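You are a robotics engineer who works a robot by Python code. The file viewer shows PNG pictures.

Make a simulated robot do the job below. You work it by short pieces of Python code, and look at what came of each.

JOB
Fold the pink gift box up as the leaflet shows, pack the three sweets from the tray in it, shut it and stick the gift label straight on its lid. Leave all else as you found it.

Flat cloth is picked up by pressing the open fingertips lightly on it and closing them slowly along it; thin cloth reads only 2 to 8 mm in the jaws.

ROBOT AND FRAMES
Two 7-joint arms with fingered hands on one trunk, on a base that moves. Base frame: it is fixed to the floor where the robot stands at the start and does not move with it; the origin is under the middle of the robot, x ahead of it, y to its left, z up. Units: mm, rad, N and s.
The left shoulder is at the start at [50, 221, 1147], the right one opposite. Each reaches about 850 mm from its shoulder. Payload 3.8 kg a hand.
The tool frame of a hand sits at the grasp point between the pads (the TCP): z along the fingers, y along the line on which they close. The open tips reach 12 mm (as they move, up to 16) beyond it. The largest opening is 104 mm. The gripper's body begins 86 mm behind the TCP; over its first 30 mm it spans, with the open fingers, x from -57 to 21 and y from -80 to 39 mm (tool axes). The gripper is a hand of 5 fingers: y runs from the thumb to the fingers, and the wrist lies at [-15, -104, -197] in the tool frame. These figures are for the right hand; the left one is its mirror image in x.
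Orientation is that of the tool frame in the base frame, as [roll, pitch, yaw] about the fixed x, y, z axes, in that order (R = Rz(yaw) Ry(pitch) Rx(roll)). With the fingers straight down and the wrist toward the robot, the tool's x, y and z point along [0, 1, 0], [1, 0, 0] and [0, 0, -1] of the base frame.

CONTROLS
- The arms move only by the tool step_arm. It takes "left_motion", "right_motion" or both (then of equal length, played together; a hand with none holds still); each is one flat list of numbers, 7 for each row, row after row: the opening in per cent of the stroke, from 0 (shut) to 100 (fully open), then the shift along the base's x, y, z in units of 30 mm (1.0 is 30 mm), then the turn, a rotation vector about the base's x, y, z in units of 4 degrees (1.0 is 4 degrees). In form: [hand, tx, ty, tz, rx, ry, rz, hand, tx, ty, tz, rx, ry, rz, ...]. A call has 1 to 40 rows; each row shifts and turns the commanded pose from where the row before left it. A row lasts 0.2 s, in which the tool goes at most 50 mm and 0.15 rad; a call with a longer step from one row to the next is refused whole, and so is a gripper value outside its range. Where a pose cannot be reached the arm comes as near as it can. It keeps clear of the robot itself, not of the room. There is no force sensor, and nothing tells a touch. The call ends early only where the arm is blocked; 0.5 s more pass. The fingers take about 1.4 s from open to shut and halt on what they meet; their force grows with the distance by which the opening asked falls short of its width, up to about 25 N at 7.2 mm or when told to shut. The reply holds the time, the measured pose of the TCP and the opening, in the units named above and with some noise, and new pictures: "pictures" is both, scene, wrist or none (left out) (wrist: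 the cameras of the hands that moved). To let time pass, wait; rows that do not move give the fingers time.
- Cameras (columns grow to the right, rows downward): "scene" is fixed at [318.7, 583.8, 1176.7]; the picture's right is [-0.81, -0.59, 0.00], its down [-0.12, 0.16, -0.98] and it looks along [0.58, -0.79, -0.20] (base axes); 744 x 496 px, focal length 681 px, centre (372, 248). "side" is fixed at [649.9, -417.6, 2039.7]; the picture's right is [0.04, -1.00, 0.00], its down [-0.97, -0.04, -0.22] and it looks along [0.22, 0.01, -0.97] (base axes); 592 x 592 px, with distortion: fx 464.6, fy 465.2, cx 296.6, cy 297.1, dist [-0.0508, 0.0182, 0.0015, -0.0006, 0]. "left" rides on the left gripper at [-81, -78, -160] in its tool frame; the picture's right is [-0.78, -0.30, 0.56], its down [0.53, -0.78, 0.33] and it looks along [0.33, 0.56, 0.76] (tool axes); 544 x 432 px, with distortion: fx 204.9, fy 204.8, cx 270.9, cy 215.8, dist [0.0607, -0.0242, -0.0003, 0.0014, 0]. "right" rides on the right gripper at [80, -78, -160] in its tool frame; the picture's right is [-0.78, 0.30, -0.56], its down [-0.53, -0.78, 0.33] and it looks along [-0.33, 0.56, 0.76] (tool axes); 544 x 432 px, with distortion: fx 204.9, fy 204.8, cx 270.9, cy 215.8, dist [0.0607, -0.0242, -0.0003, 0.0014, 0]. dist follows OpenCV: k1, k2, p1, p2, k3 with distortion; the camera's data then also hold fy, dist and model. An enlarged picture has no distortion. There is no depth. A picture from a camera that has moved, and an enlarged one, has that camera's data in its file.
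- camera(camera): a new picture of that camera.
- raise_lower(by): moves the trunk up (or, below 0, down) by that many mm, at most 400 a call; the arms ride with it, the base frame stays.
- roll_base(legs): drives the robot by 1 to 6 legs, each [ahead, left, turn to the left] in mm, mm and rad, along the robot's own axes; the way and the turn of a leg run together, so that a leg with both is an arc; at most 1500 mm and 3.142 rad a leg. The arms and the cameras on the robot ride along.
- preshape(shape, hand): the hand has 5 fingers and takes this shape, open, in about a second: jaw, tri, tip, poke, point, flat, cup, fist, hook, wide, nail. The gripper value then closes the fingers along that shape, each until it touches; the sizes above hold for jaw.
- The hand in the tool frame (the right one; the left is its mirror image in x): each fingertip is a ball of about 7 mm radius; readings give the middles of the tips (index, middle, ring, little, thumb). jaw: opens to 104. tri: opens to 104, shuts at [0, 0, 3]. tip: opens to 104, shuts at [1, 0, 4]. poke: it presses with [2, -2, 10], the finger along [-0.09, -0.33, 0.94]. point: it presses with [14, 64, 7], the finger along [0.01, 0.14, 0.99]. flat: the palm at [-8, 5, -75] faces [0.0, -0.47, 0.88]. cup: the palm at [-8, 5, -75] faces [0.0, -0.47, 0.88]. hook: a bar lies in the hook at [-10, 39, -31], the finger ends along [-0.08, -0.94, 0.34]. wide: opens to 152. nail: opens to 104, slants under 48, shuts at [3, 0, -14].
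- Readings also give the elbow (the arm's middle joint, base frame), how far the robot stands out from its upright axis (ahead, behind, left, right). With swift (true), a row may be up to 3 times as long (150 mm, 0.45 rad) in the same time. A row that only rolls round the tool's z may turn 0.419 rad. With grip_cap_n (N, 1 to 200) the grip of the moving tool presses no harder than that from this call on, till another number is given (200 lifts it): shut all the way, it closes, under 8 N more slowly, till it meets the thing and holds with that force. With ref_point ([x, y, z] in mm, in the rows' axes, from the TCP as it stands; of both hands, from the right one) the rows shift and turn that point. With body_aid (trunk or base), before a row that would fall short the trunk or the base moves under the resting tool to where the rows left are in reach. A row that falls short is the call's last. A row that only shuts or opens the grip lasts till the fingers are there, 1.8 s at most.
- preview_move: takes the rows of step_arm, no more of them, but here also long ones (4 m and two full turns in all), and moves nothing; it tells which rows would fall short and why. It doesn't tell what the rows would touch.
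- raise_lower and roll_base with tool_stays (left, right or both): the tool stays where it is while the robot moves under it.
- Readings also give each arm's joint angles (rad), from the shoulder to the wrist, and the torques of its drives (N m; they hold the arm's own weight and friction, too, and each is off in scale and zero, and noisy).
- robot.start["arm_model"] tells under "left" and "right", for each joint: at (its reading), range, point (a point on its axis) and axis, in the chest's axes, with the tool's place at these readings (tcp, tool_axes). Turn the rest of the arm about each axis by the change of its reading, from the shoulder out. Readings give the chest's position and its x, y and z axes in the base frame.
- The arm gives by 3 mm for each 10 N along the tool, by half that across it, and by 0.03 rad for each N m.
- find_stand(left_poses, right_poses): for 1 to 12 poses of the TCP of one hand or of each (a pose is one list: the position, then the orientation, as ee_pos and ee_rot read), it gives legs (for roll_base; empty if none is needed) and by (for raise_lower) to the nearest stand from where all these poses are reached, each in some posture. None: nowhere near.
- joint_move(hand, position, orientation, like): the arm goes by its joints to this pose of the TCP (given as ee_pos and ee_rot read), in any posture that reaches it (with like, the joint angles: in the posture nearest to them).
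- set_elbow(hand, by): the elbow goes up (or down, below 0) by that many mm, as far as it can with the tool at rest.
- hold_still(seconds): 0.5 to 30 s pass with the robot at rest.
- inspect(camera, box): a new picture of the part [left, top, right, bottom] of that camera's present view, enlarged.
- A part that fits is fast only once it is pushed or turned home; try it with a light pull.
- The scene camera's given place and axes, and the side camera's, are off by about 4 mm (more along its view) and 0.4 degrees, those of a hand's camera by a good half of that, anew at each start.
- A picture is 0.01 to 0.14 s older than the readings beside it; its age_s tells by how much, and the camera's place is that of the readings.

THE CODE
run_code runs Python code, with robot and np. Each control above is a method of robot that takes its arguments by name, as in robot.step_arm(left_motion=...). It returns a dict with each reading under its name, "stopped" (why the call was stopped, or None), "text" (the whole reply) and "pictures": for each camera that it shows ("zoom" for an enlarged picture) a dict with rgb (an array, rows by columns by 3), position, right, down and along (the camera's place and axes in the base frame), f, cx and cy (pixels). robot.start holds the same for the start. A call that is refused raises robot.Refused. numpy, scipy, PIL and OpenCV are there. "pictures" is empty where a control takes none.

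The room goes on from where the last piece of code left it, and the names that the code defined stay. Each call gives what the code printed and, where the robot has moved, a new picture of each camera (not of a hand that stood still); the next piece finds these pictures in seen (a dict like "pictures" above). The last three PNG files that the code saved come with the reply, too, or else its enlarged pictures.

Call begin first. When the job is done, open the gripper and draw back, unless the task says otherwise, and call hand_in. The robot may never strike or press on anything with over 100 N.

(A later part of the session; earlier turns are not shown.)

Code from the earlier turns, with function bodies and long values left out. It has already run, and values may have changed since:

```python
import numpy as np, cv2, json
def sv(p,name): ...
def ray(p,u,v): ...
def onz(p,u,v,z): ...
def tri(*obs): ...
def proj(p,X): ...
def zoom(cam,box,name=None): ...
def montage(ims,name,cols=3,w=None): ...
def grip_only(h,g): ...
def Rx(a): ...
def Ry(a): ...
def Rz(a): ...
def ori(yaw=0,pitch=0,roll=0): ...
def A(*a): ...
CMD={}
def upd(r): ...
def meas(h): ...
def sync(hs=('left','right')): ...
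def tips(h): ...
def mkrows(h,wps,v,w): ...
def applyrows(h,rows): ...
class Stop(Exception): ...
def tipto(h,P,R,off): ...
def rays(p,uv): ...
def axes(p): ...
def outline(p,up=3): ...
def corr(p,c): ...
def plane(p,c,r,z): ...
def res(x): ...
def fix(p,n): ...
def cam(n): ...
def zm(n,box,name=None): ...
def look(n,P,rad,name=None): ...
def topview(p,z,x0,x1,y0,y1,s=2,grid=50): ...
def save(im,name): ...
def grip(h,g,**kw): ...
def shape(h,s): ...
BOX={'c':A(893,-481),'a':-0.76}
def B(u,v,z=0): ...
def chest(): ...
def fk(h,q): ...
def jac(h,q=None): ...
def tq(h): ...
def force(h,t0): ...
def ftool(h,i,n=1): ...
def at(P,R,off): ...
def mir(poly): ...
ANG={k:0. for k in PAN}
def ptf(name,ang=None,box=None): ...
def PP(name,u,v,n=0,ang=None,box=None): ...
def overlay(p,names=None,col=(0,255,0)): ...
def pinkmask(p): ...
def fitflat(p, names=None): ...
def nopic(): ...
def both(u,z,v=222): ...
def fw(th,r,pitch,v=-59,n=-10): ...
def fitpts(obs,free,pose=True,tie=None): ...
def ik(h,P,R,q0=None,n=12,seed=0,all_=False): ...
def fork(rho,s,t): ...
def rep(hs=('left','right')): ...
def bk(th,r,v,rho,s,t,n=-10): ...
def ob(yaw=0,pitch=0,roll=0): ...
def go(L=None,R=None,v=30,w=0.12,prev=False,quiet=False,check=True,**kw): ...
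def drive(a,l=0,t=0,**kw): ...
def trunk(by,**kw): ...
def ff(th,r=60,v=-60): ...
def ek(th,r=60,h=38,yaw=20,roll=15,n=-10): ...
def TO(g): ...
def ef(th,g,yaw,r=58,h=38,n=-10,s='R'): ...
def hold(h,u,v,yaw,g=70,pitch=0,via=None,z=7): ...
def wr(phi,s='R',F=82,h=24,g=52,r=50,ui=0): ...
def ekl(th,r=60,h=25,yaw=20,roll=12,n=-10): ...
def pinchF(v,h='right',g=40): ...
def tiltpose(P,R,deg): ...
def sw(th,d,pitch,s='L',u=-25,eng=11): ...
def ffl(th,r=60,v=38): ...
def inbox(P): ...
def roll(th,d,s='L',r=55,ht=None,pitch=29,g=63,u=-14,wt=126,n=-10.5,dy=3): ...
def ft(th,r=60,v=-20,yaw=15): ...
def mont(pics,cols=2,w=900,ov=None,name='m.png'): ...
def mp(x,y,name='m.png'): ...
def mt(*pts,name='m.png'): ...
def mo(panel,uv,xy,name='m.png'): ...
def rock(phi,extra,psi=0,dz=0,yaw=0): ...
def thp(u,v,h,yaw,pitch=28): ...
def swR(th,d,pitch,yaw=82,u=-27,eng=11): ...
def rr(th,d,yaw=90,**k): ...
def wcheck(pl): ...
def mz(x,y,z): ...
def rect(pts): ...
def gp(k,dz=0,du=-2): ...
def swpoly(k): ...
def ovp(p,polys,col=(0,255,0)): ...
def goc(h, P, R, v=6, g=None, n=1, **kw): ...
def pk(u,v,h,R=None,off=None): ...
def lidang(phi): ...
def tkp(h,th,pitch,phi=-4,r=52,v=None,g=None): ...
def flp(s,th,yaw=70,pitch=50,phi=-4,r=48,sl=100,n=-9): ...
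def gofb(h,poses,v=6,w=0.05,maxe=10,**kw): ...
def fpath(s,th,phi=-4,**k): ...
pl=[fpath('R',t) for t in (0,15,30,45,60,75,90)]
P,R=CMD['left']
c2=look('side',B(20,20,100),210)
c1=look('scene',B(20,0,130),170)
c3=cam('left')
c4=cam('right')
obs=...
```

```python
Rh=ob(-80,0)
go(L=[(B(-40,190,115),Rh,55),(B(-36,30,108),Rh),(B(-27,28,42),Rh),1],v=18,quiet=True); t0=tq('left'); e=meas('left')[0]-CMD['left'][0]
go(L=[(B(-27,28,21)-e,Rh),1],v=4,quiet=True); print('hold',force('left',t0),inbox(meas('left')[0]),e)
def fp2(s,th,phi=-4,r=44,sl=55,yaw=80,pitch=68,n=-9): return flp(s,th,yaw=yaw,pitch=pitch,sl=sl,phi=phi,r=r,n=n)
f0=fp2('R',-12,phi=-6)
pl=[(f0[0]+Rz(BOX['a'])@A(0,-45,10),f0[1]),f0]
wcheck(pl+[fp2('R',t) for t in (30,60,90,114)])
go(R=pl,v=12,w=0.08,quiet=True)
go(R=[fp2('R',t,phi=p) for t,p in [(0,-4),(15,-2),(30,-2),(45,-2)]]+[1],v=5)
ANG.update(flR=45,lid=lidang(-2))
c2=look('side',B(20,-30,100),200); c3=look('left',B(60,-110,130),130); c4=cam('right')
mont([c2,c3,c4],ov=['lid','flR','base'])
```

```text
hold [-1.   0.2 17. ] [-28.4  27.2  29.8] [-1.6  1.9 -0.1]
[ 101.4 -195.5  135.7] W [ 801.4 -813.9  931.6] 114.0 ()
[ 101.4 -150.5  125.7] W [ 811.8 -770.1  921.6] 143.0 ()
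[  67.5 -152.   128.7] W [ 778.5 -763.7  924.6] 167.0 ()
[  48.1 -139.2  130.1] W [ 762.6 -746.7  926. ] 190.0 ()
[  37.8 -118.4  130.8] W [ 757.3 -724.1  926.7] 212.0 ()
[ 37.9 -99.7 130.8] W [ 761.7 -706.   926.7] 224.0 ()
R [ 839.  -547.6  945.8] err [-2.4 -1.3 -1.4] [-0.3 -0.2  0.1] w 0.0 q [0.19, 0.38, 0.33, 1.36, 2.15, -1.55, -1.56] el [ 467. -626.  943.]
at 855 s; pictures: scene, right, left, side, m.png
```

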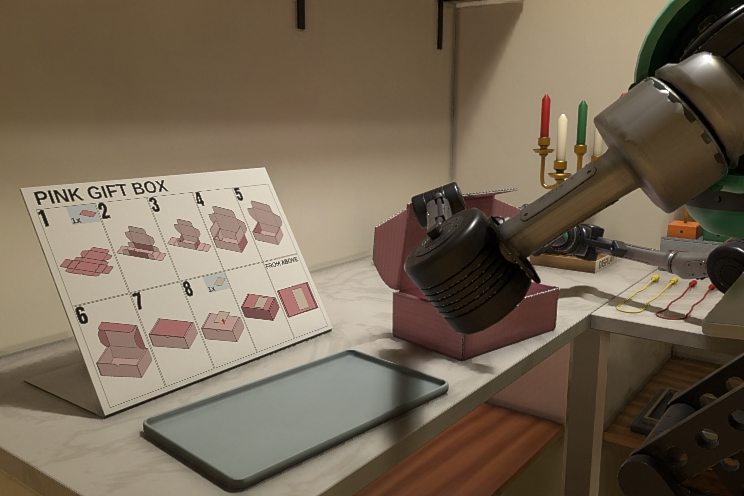

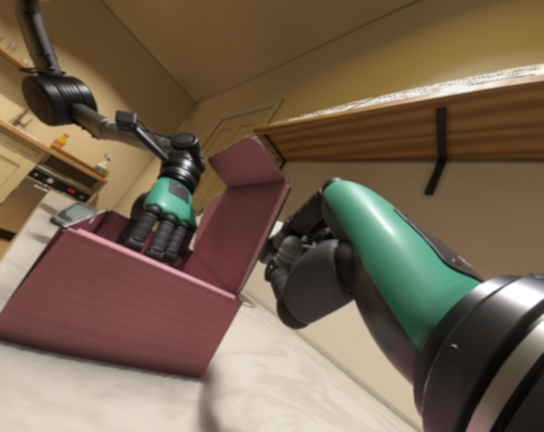

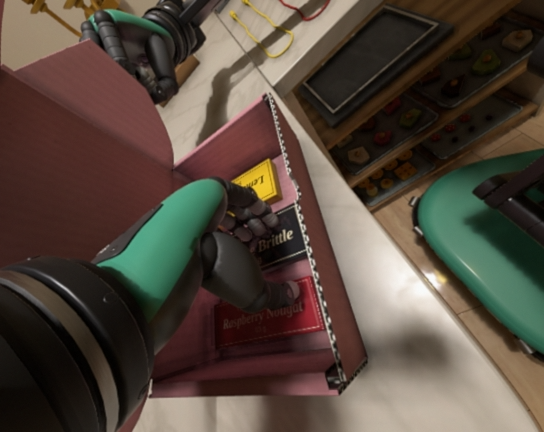

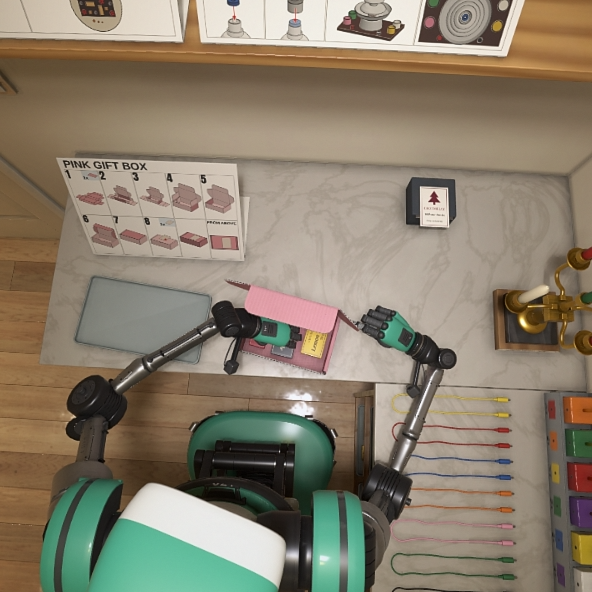

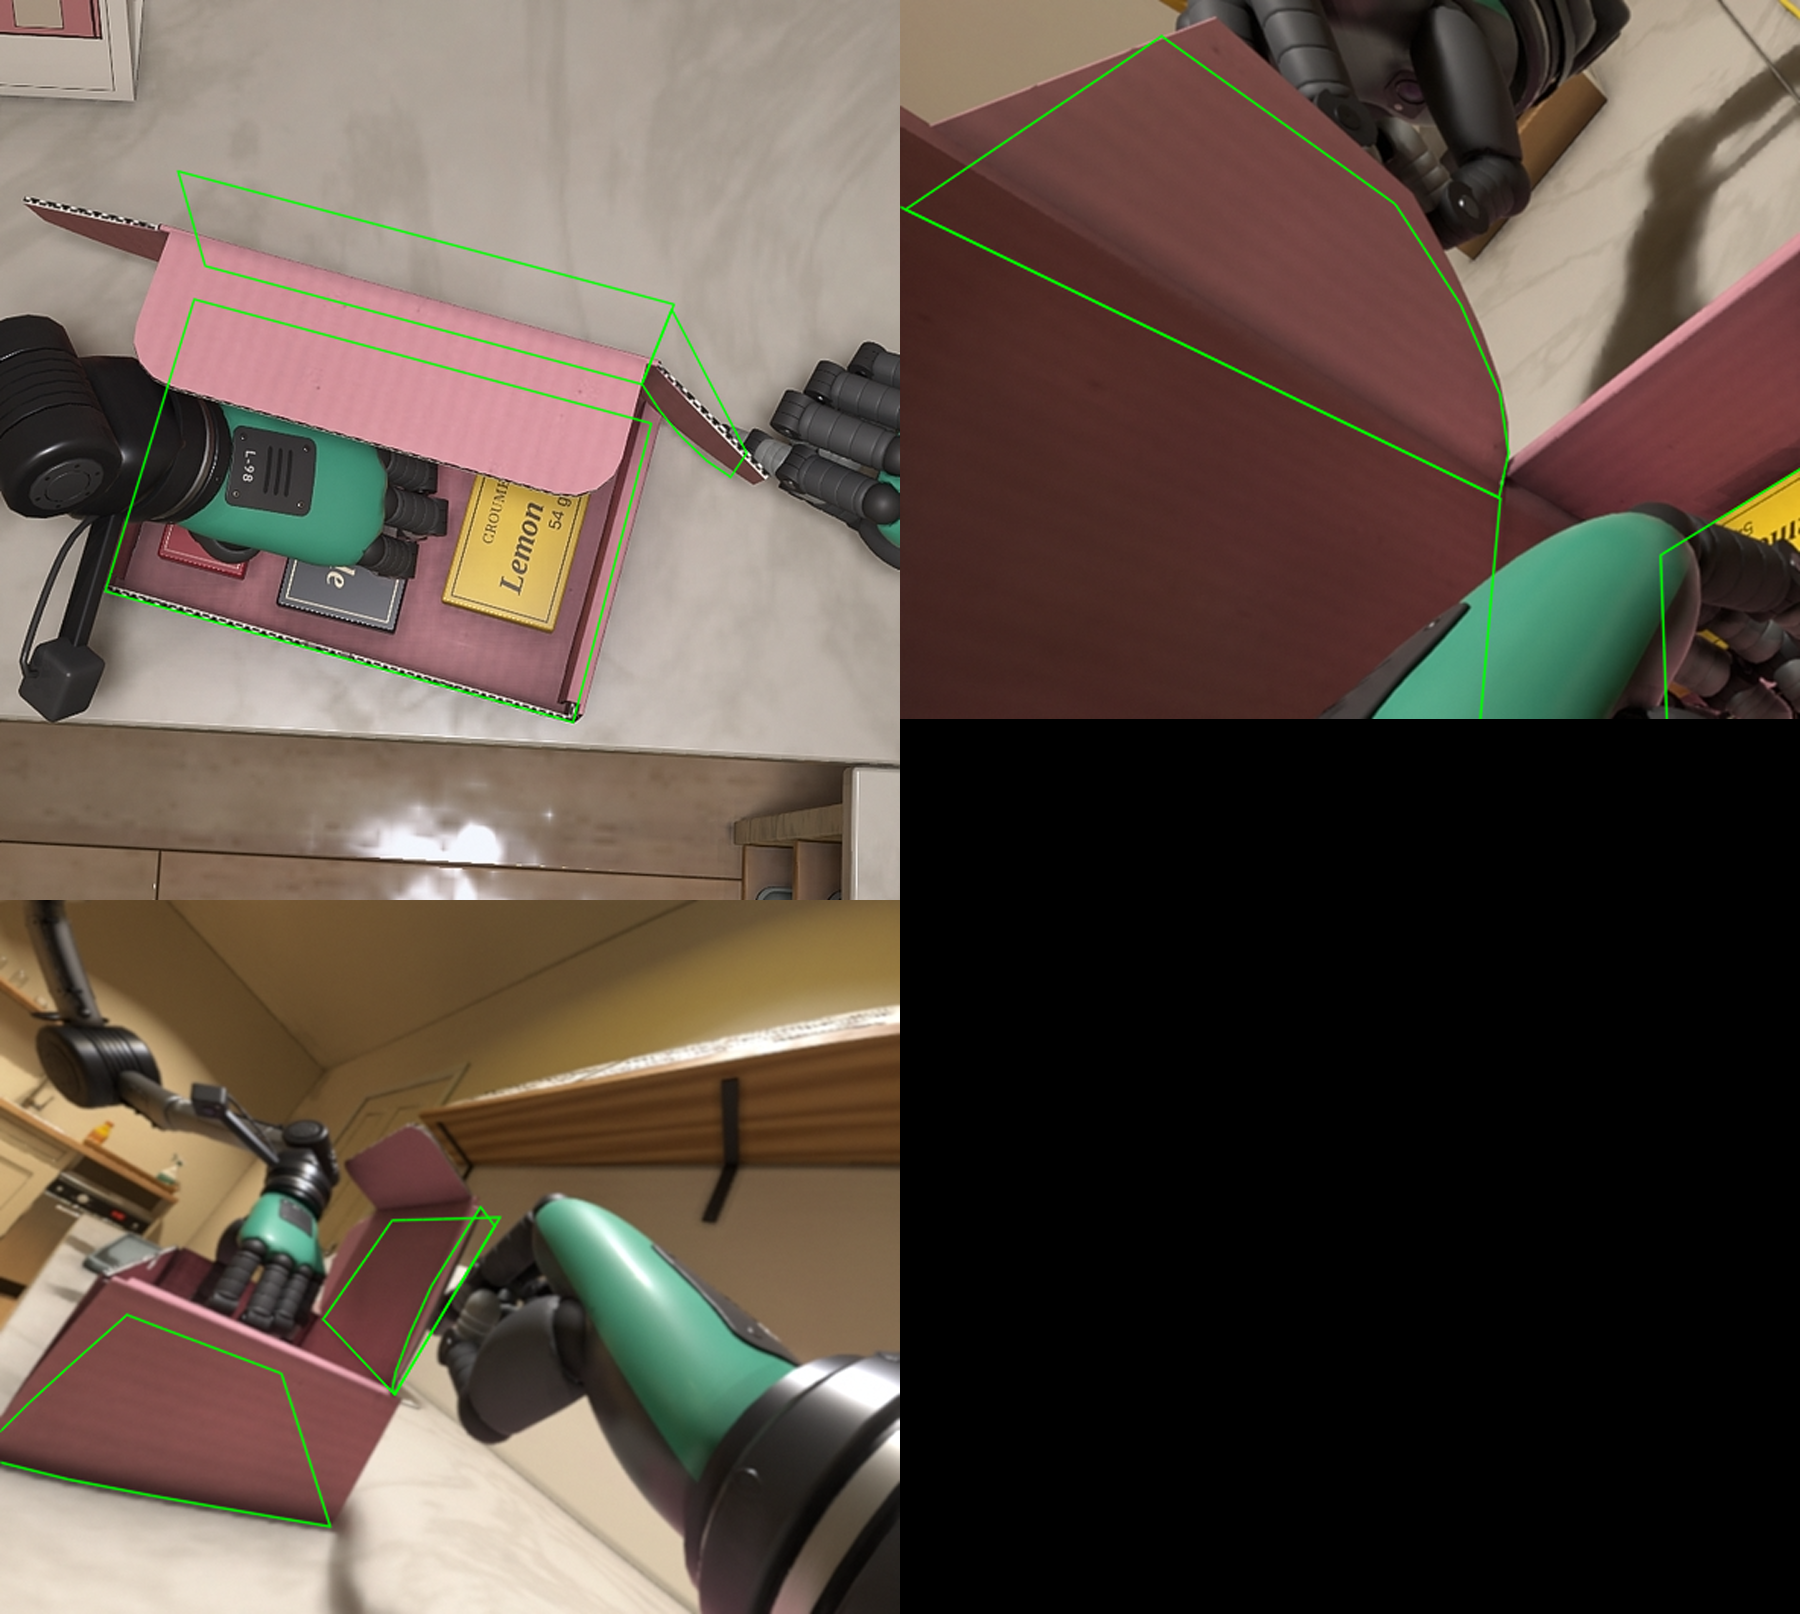

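```python
go(R=[fp2('R',t,phi=p) for t,p in [(57,-1),(70,-1),(82,-2),(92,-3)]]+[1],v=4)
ANG.update(flR=92,lid=lidang(-3))
c2=look('side',B(20,-30,100),200); c3=look('left',B(60,-110,130),130); c4=cam('right')
mont([c2,c3,c4],ov=['lid','flR'])
```

```text
R [ 829.3 -513.7  946.8] err [-1.  -0.9 -1.8] [-0.2 -0.2  0.1] w 0.0 q [0.12, 0.32, 0.32, 1.49, 2.12, -1.49, -1.54] el [ 449. -606.  934.]
at 858 s; pictures: scene, right, side, m.png
```

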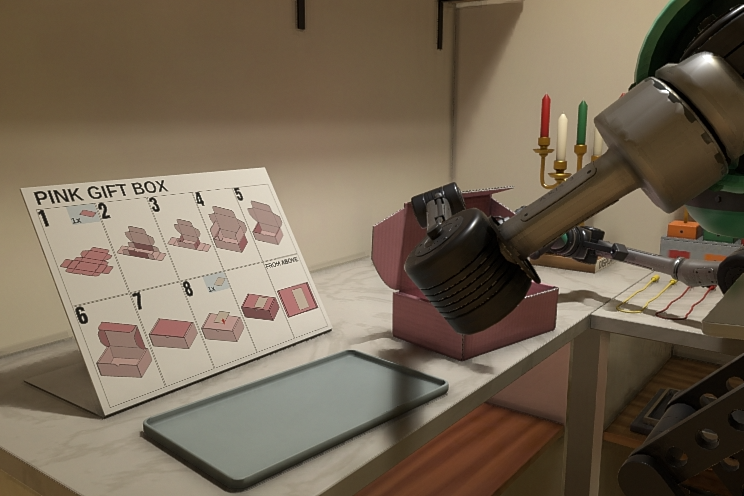

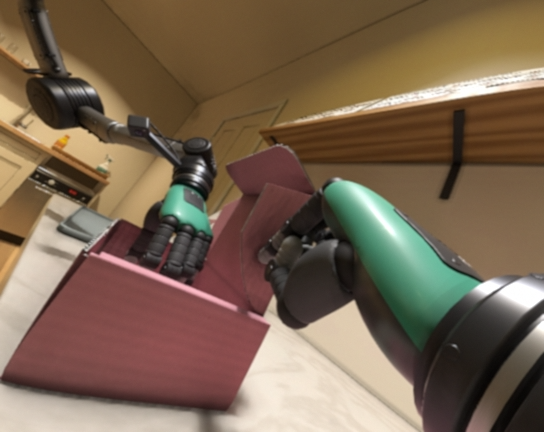

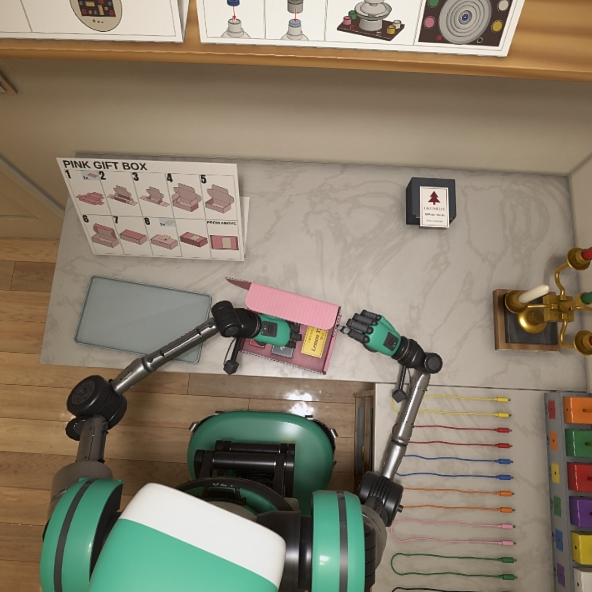

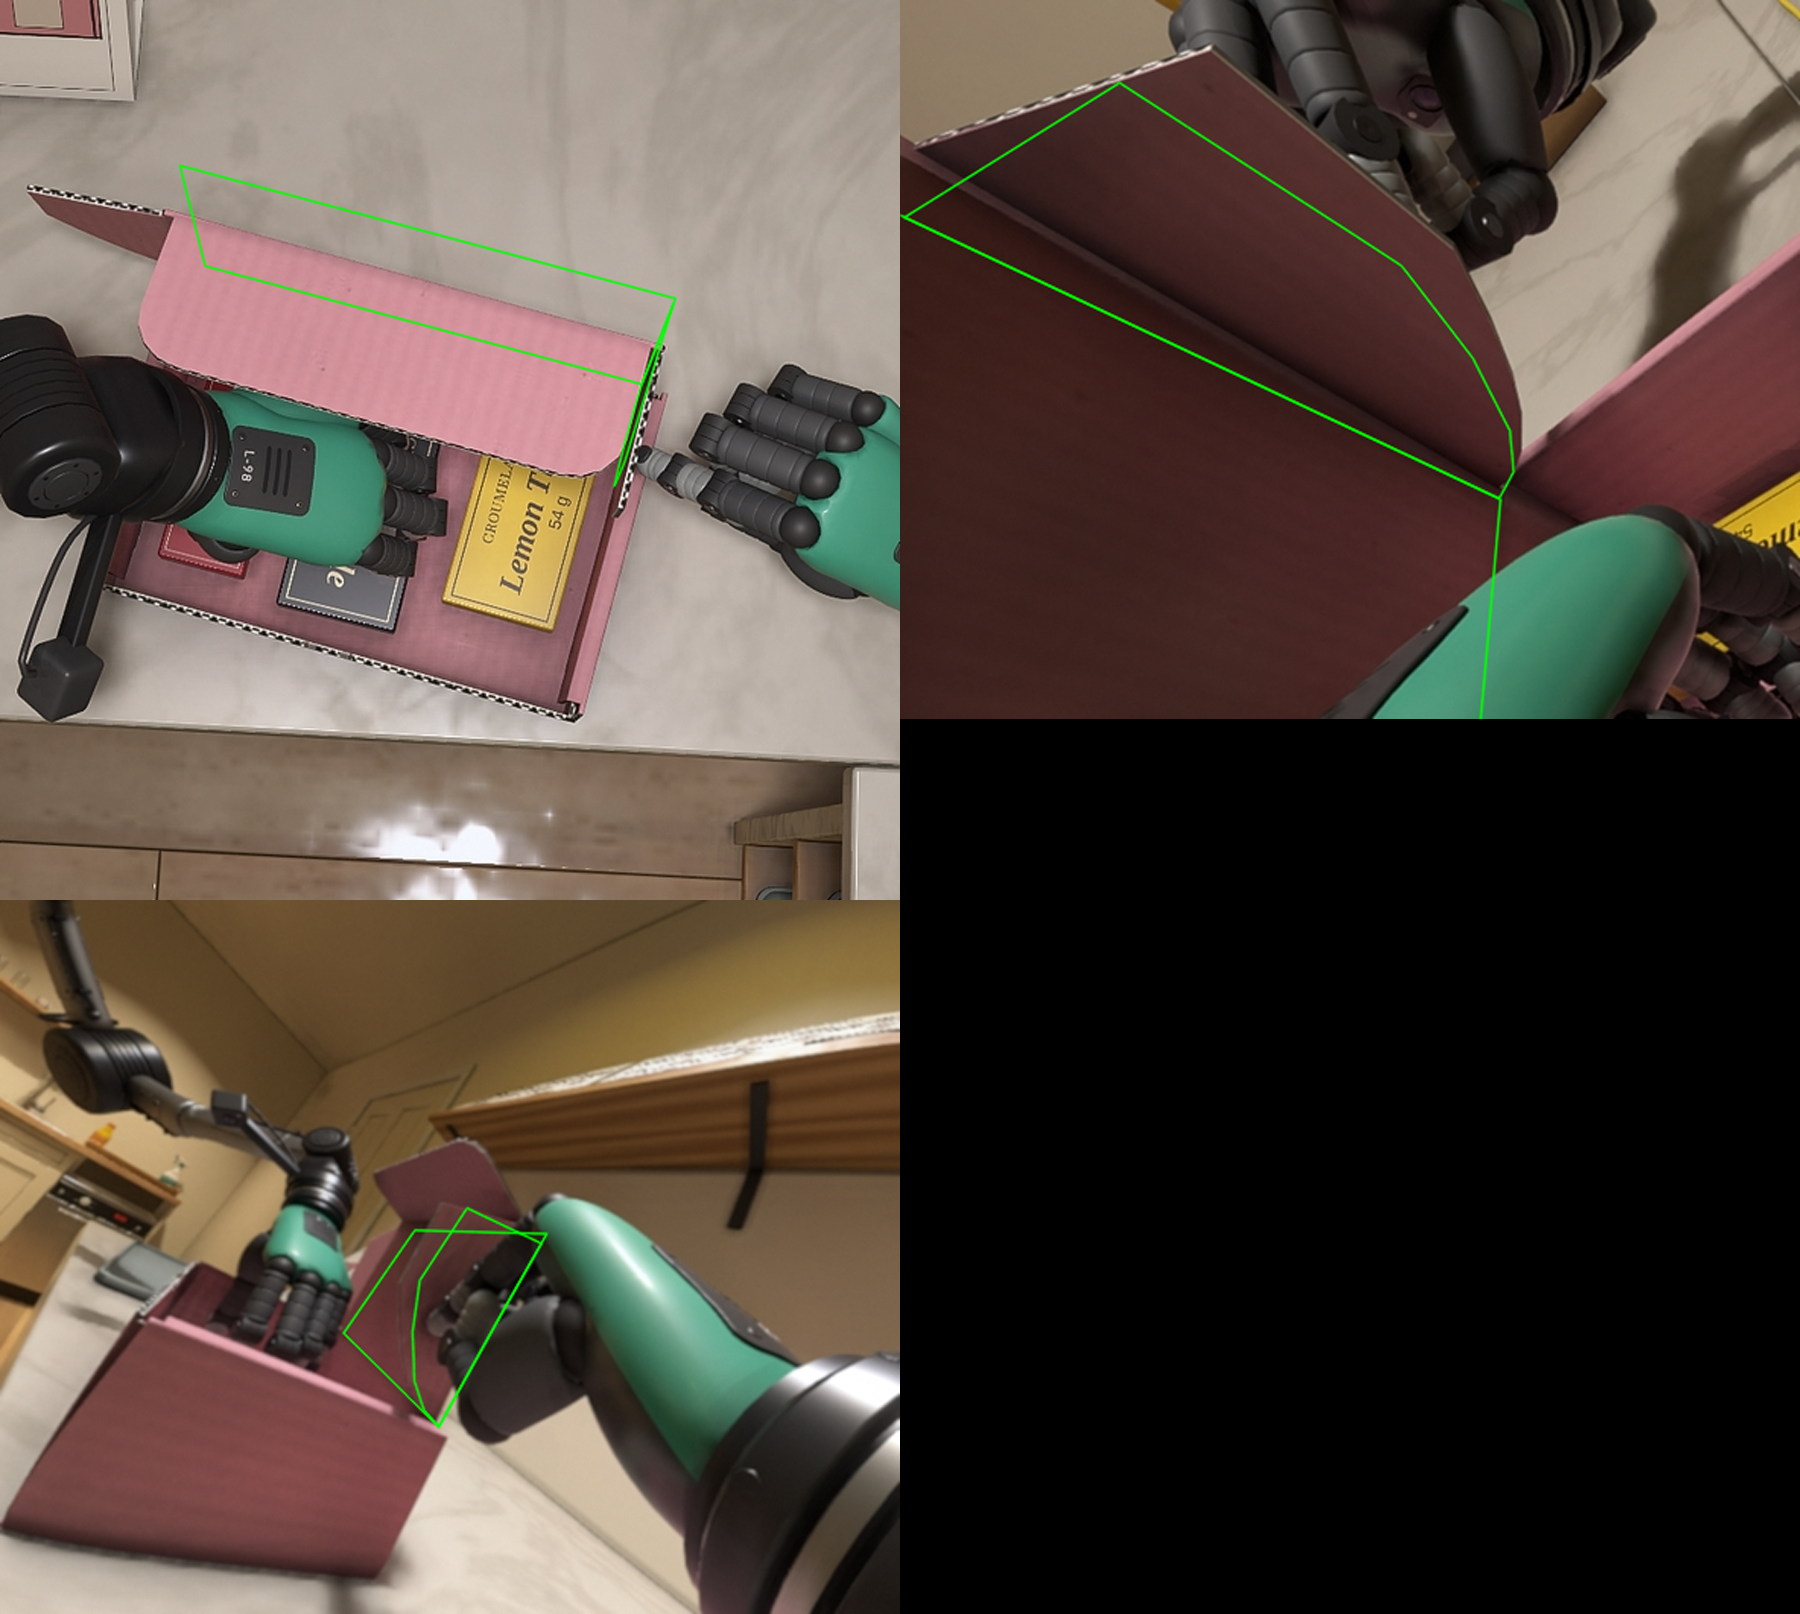

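```python
e=meas('right')[0]-CMD['right'][0]
def sh(p,e): return (p[0]-e,)+tuple(p[1:])
go(R=[sh(fp2('R',t,phi=4,r=38),e) for t in (100,112)]+[8],v=4)
ANG.update(flR=112,lid=lidang(4))
d2=look('side',B(40,-90,150),90); d3=look('left',B(60,-100,130),110)
go(R=[sh(fp2('R',t,phi=0,r=42),e) for t in (95,75)]+[(sh(fp2('R',70,phi=0,r=42),e)[0]+Rz(BOX['a'])@A(0,-20,0),fp2('R',70)[1]),3],v=5)
c2=look('side',B(40,-90,150),90); c3=look('left',B(60,-100,130),110)
mont([d2,d3,c2,c3],ov=['flR'])
```

```text
R [ 831.2 -499.2  944.2] err [-2.1 -0.4 -1.2] [-0.2 -0.2  0.1] w 0.0 q [0.12, 0.29, 0.3, 1.5, 2.1, -1.47, -1.55] el [ 450. -601.  932.]
R [ 829.1 -546.8  946.4] err [ 1.2  0.7 -1.8] [-0.3 -0.2  0.1] w 0.0 q [0.14, 0.38, 0.35, 1.41, 2.16, -1.55, -1.55] el [ 454. -627.  941.]
at 863 s; pictures: scene, right, side, m.png
```

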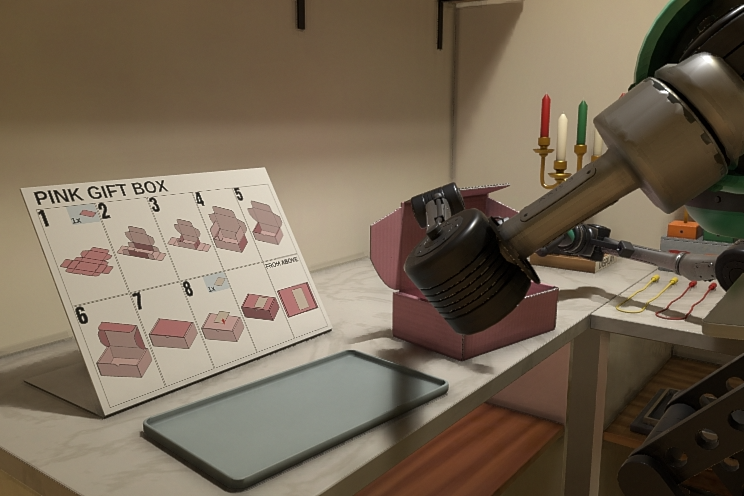

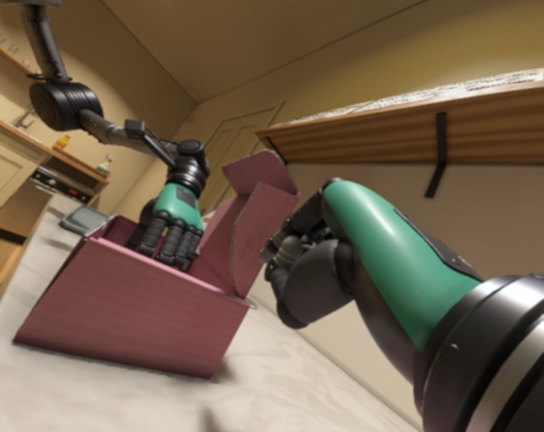

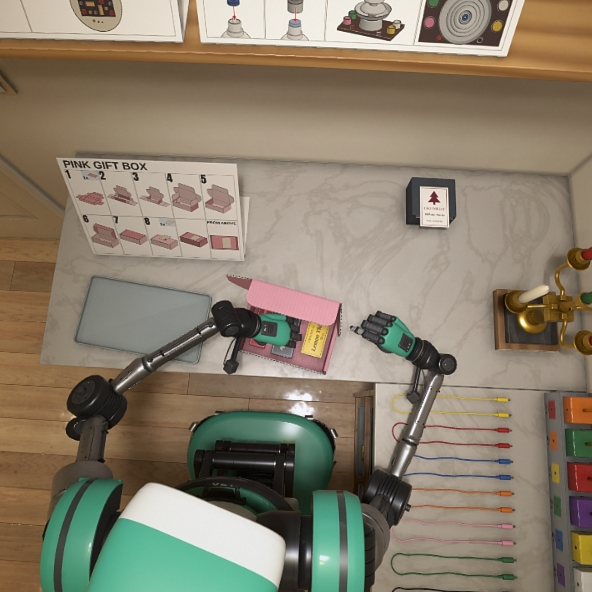

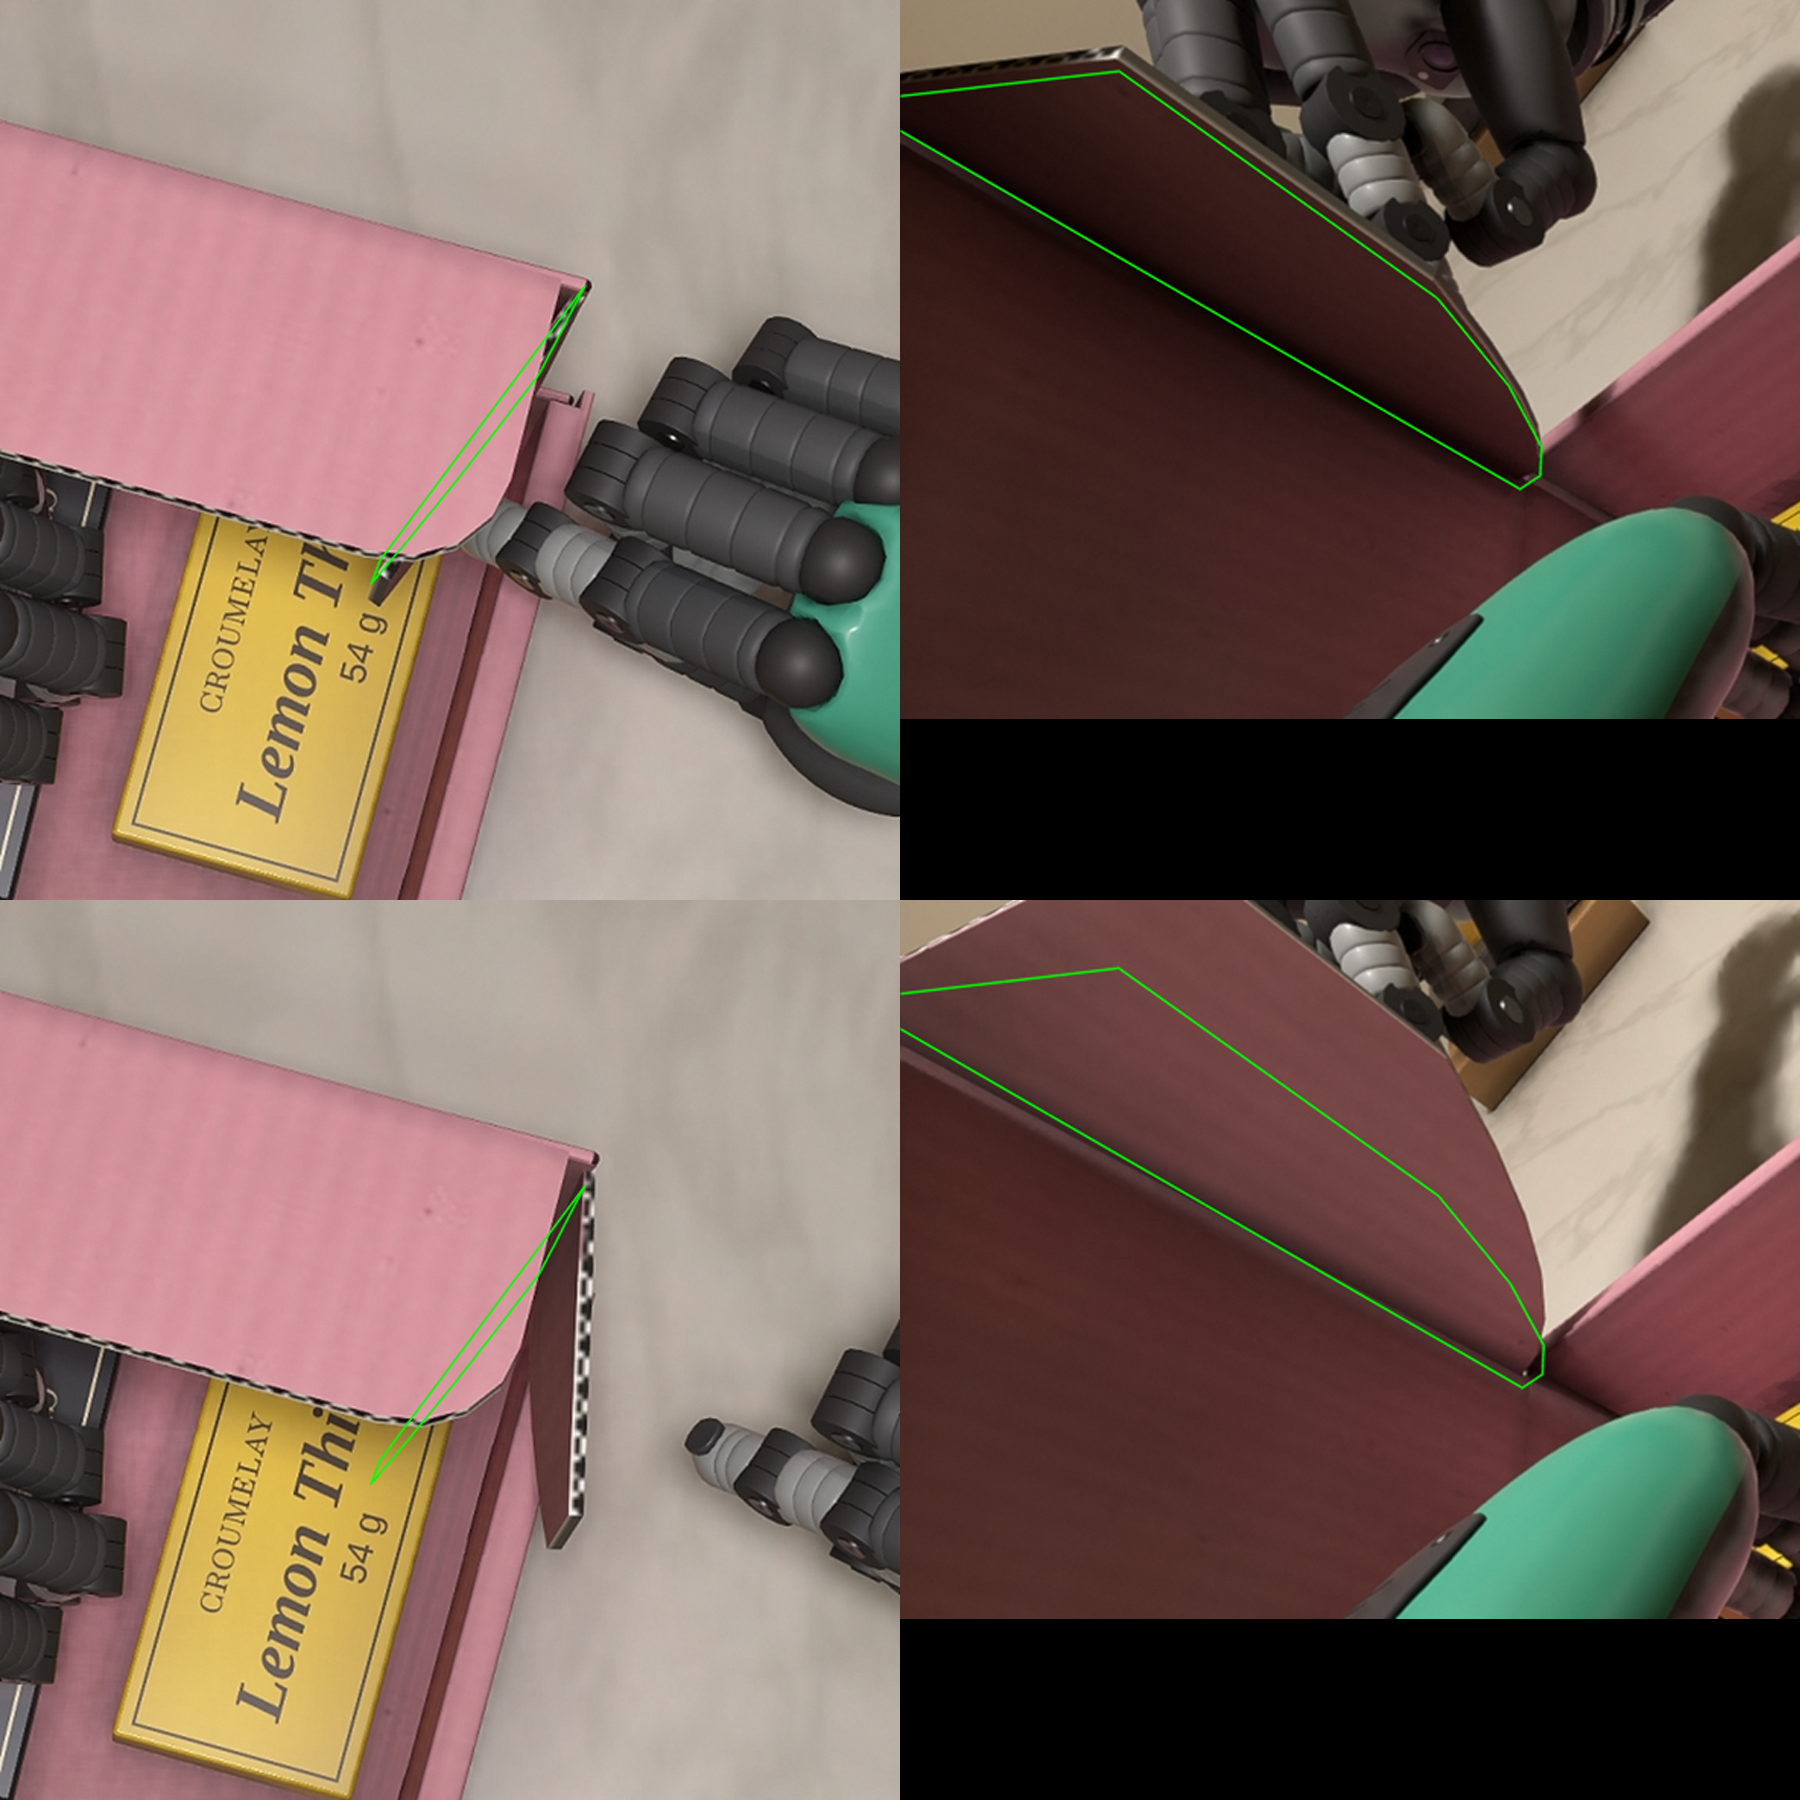

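```python
fitpts([mo('lid',(292.5,-104.5),(587,283)),mo('flR',(264,-168),(388,570)),mo('flR',(211,-168),(374,600))],['lid','flR'],pose=False)
fitpts([mo('lid',(292.5,-104.5),(595,1158)),mo('flR',(264,-168),(574,1518)),mo('flR',(211,-168),(554,1548))],['lid','flR'],pose=False)
go(R=[sh(fp2('R',t,phi=2,r=40),e) for t in (75,95,110,119)]+[8],v=5)
d2=look('side',B(40,-90,150),90)
go(R=[sh(fp2('R',t,phi=1,r=42),e) for t in (100,80)]+[(sh(fp2('R',75,phi=0,r=42),e)[0]+Rz(BOX['a'])@A(0,-25,0),fp2('R',70)[1]),3],v=6)
c2=look('side',B(40,-90,150),90)
mont([d2,c2])
```

```text
box [ 821.7 -390.8] -13.3 {'lid': 6.3, 'flR': 110.2} res [0.5 0.3 1.8]
box [ 821.7 -390.8] -13.3 {'lid': 4.6, 'flR': 76.6} res [1.2 0.6 1.4]
R [ 835.2 -495.   945.9] err [-0.5 -1.5 -0.9] [-0.2 -0.2 -0.1] w 0.0 q [0.12, 0.29, 0.29, 1.5, 2.09, -1.45, -1.55] el [ 450. -602.  932.]
R [ 824.8 -548.8  946.9] err [-0.9  0.  -1.3] [-0.3 -0.2  0. ] w 0.0 q [0.13, 0.38, 0.35, 1.41, 2.16, -1.55, -1.55] el [ 453. -627.  942.]
at 871 s; pictures: scene, side, m.png
```

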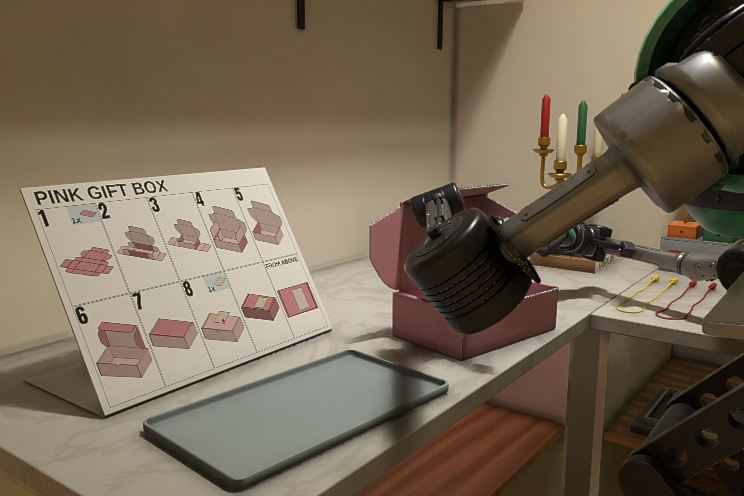

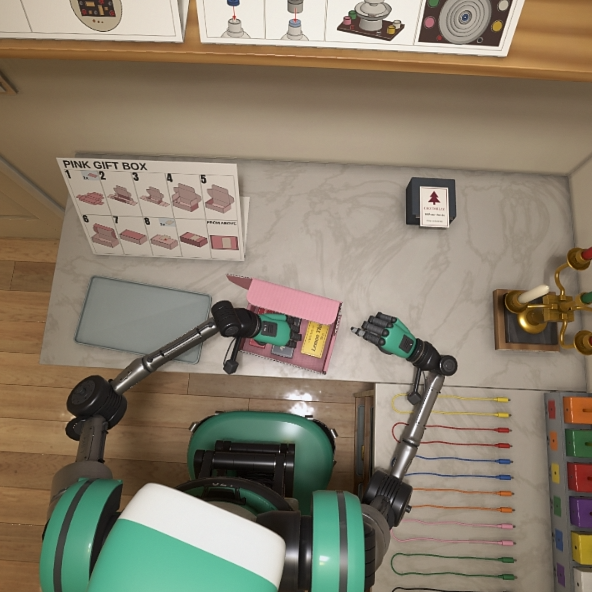

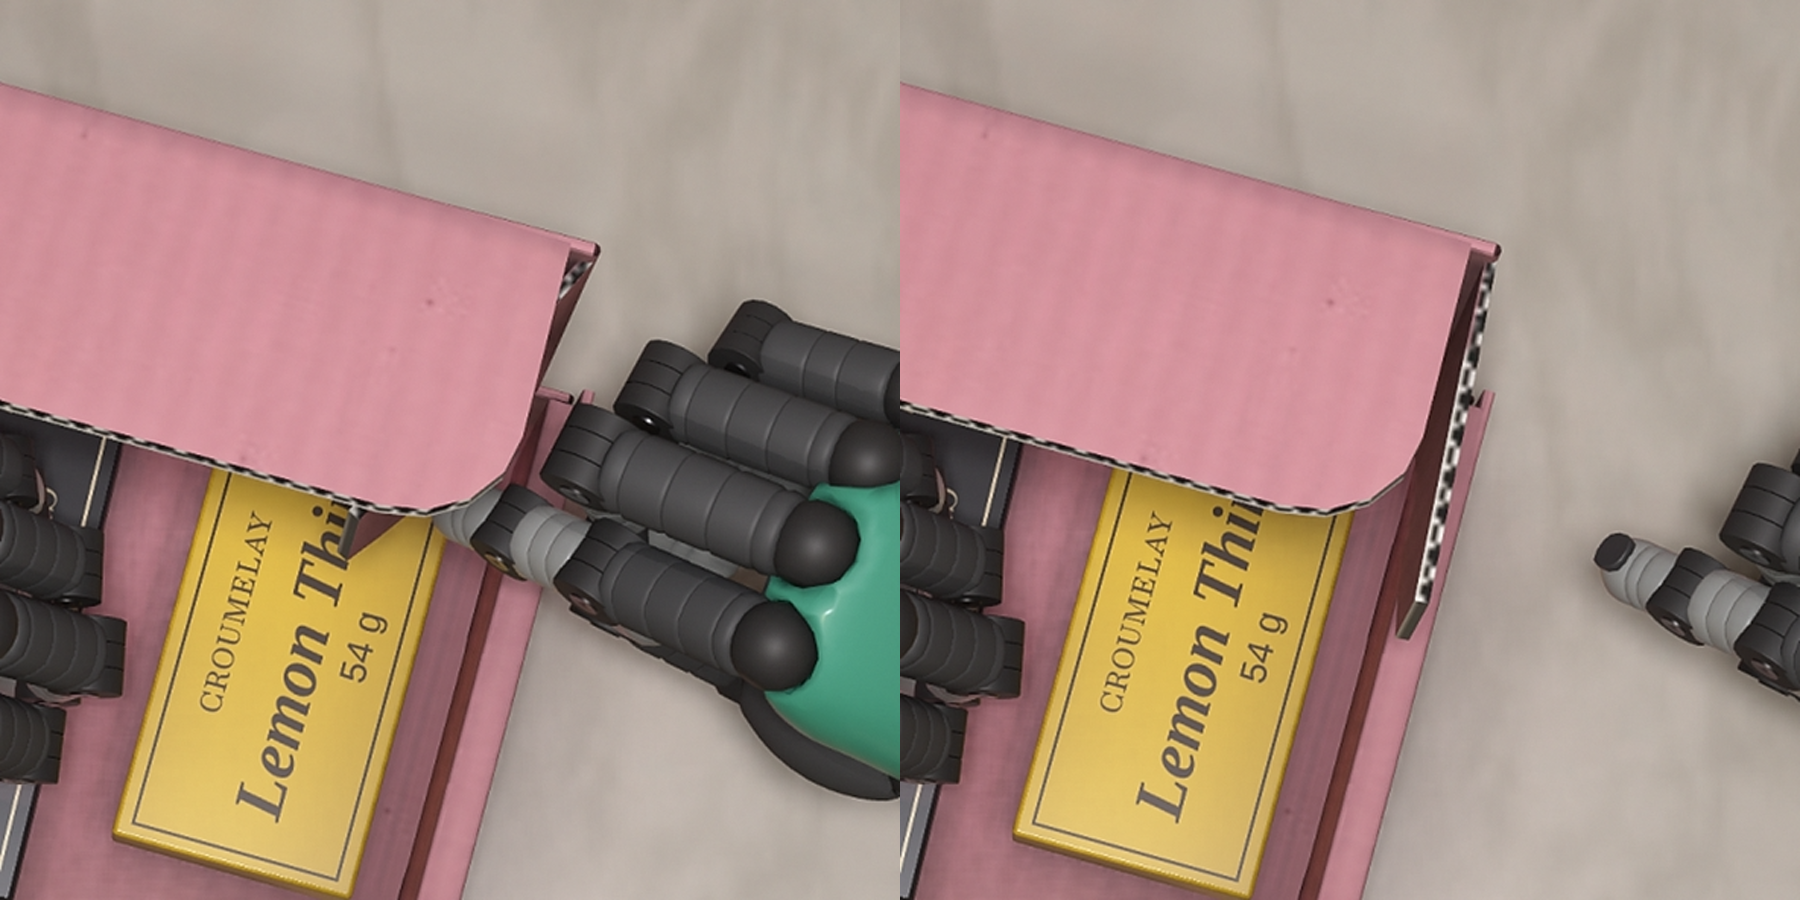

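```python
fitpts([mo('lid',(292.5,-104.5),(1497,247)),mo('flR',(264,-168),(1421,601)),mo('flR',(211,-168),(1404,637))],['lid','flR'],pose=False)
go(L=[(B(-27,28,42),Rh),(B(-44,28,60),ob(-80,8),20),(B(-46,35,102),ob(-80,18)),(B(-46,190,108),ob(-80,18)),(A(830,-110,960),ori(-80,20),100)],v=16,quiet=True)
shape('left','poke')
PKR=A(1.8,3.2,3.7); Rq=ori(50,30)
def rp(P,R=None): R=Rq if R is None else R; return (at(P,R,PKR),R)
pl=[rp(B(-20,-165,125),ob(75,55)),rp(B(-100,-140,100)),rp(B(-97,-103,42))]
wcheck(pl)
go(R=pl+[1],v=16,w=0.08)
Pp=B(-84,-103,40)
go(R=[rp(Pp),rp(Pp+A(22,-6,0)),rp(Pp+A(44,-9,0)),1],v=5)
go(R=[rp(Pp+A(30,-12,5)),rp(Pp+A(20,-90,110))],v=16,quiet=True)
c2=look('side',A(860,-390,900),210); c1=look('scene',A(860,-390,940),170); c4=cam('right')
mont([c2,c1,c4])
```

```text
box [ 821.7 -390.8] -13.3 {'lid': 3.7, 'flR': 86.0} res [1.1 0.5 1.4]
[ -19.5 -170.2  124.5] W [ 671.9 -753.6  970.8] 253.0 ()
[-100.5 -144.9  101.6] W [ 580.8 -662.8 1038.7] 380.0 ()
[ -97.5 -107.9   43.6] W [ 592.3 -627.5  980.7] 394.0 ()
R [ 701.  -472.8  861. ] err [-1.   0.6 -1.1] [ 0.1 -0.2  0.4] w 0.0 q [-0.58, 0.31, 0.32, 2.27, 1.46, -1.01, -1.18] el [ 262. -607.  973.]
R [ 759.7 -484.2  859.6] err [ 1.1  1.2 -0.5] [-0.  -0.3  0.3] w 0.0 q [-0.36, 0.38, 0.26, 2.12, 1.45, -1.02, -1.11] el [ 322. -624.  953.]
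at 887 s; pictures: scene, right, left, side, m.png
```

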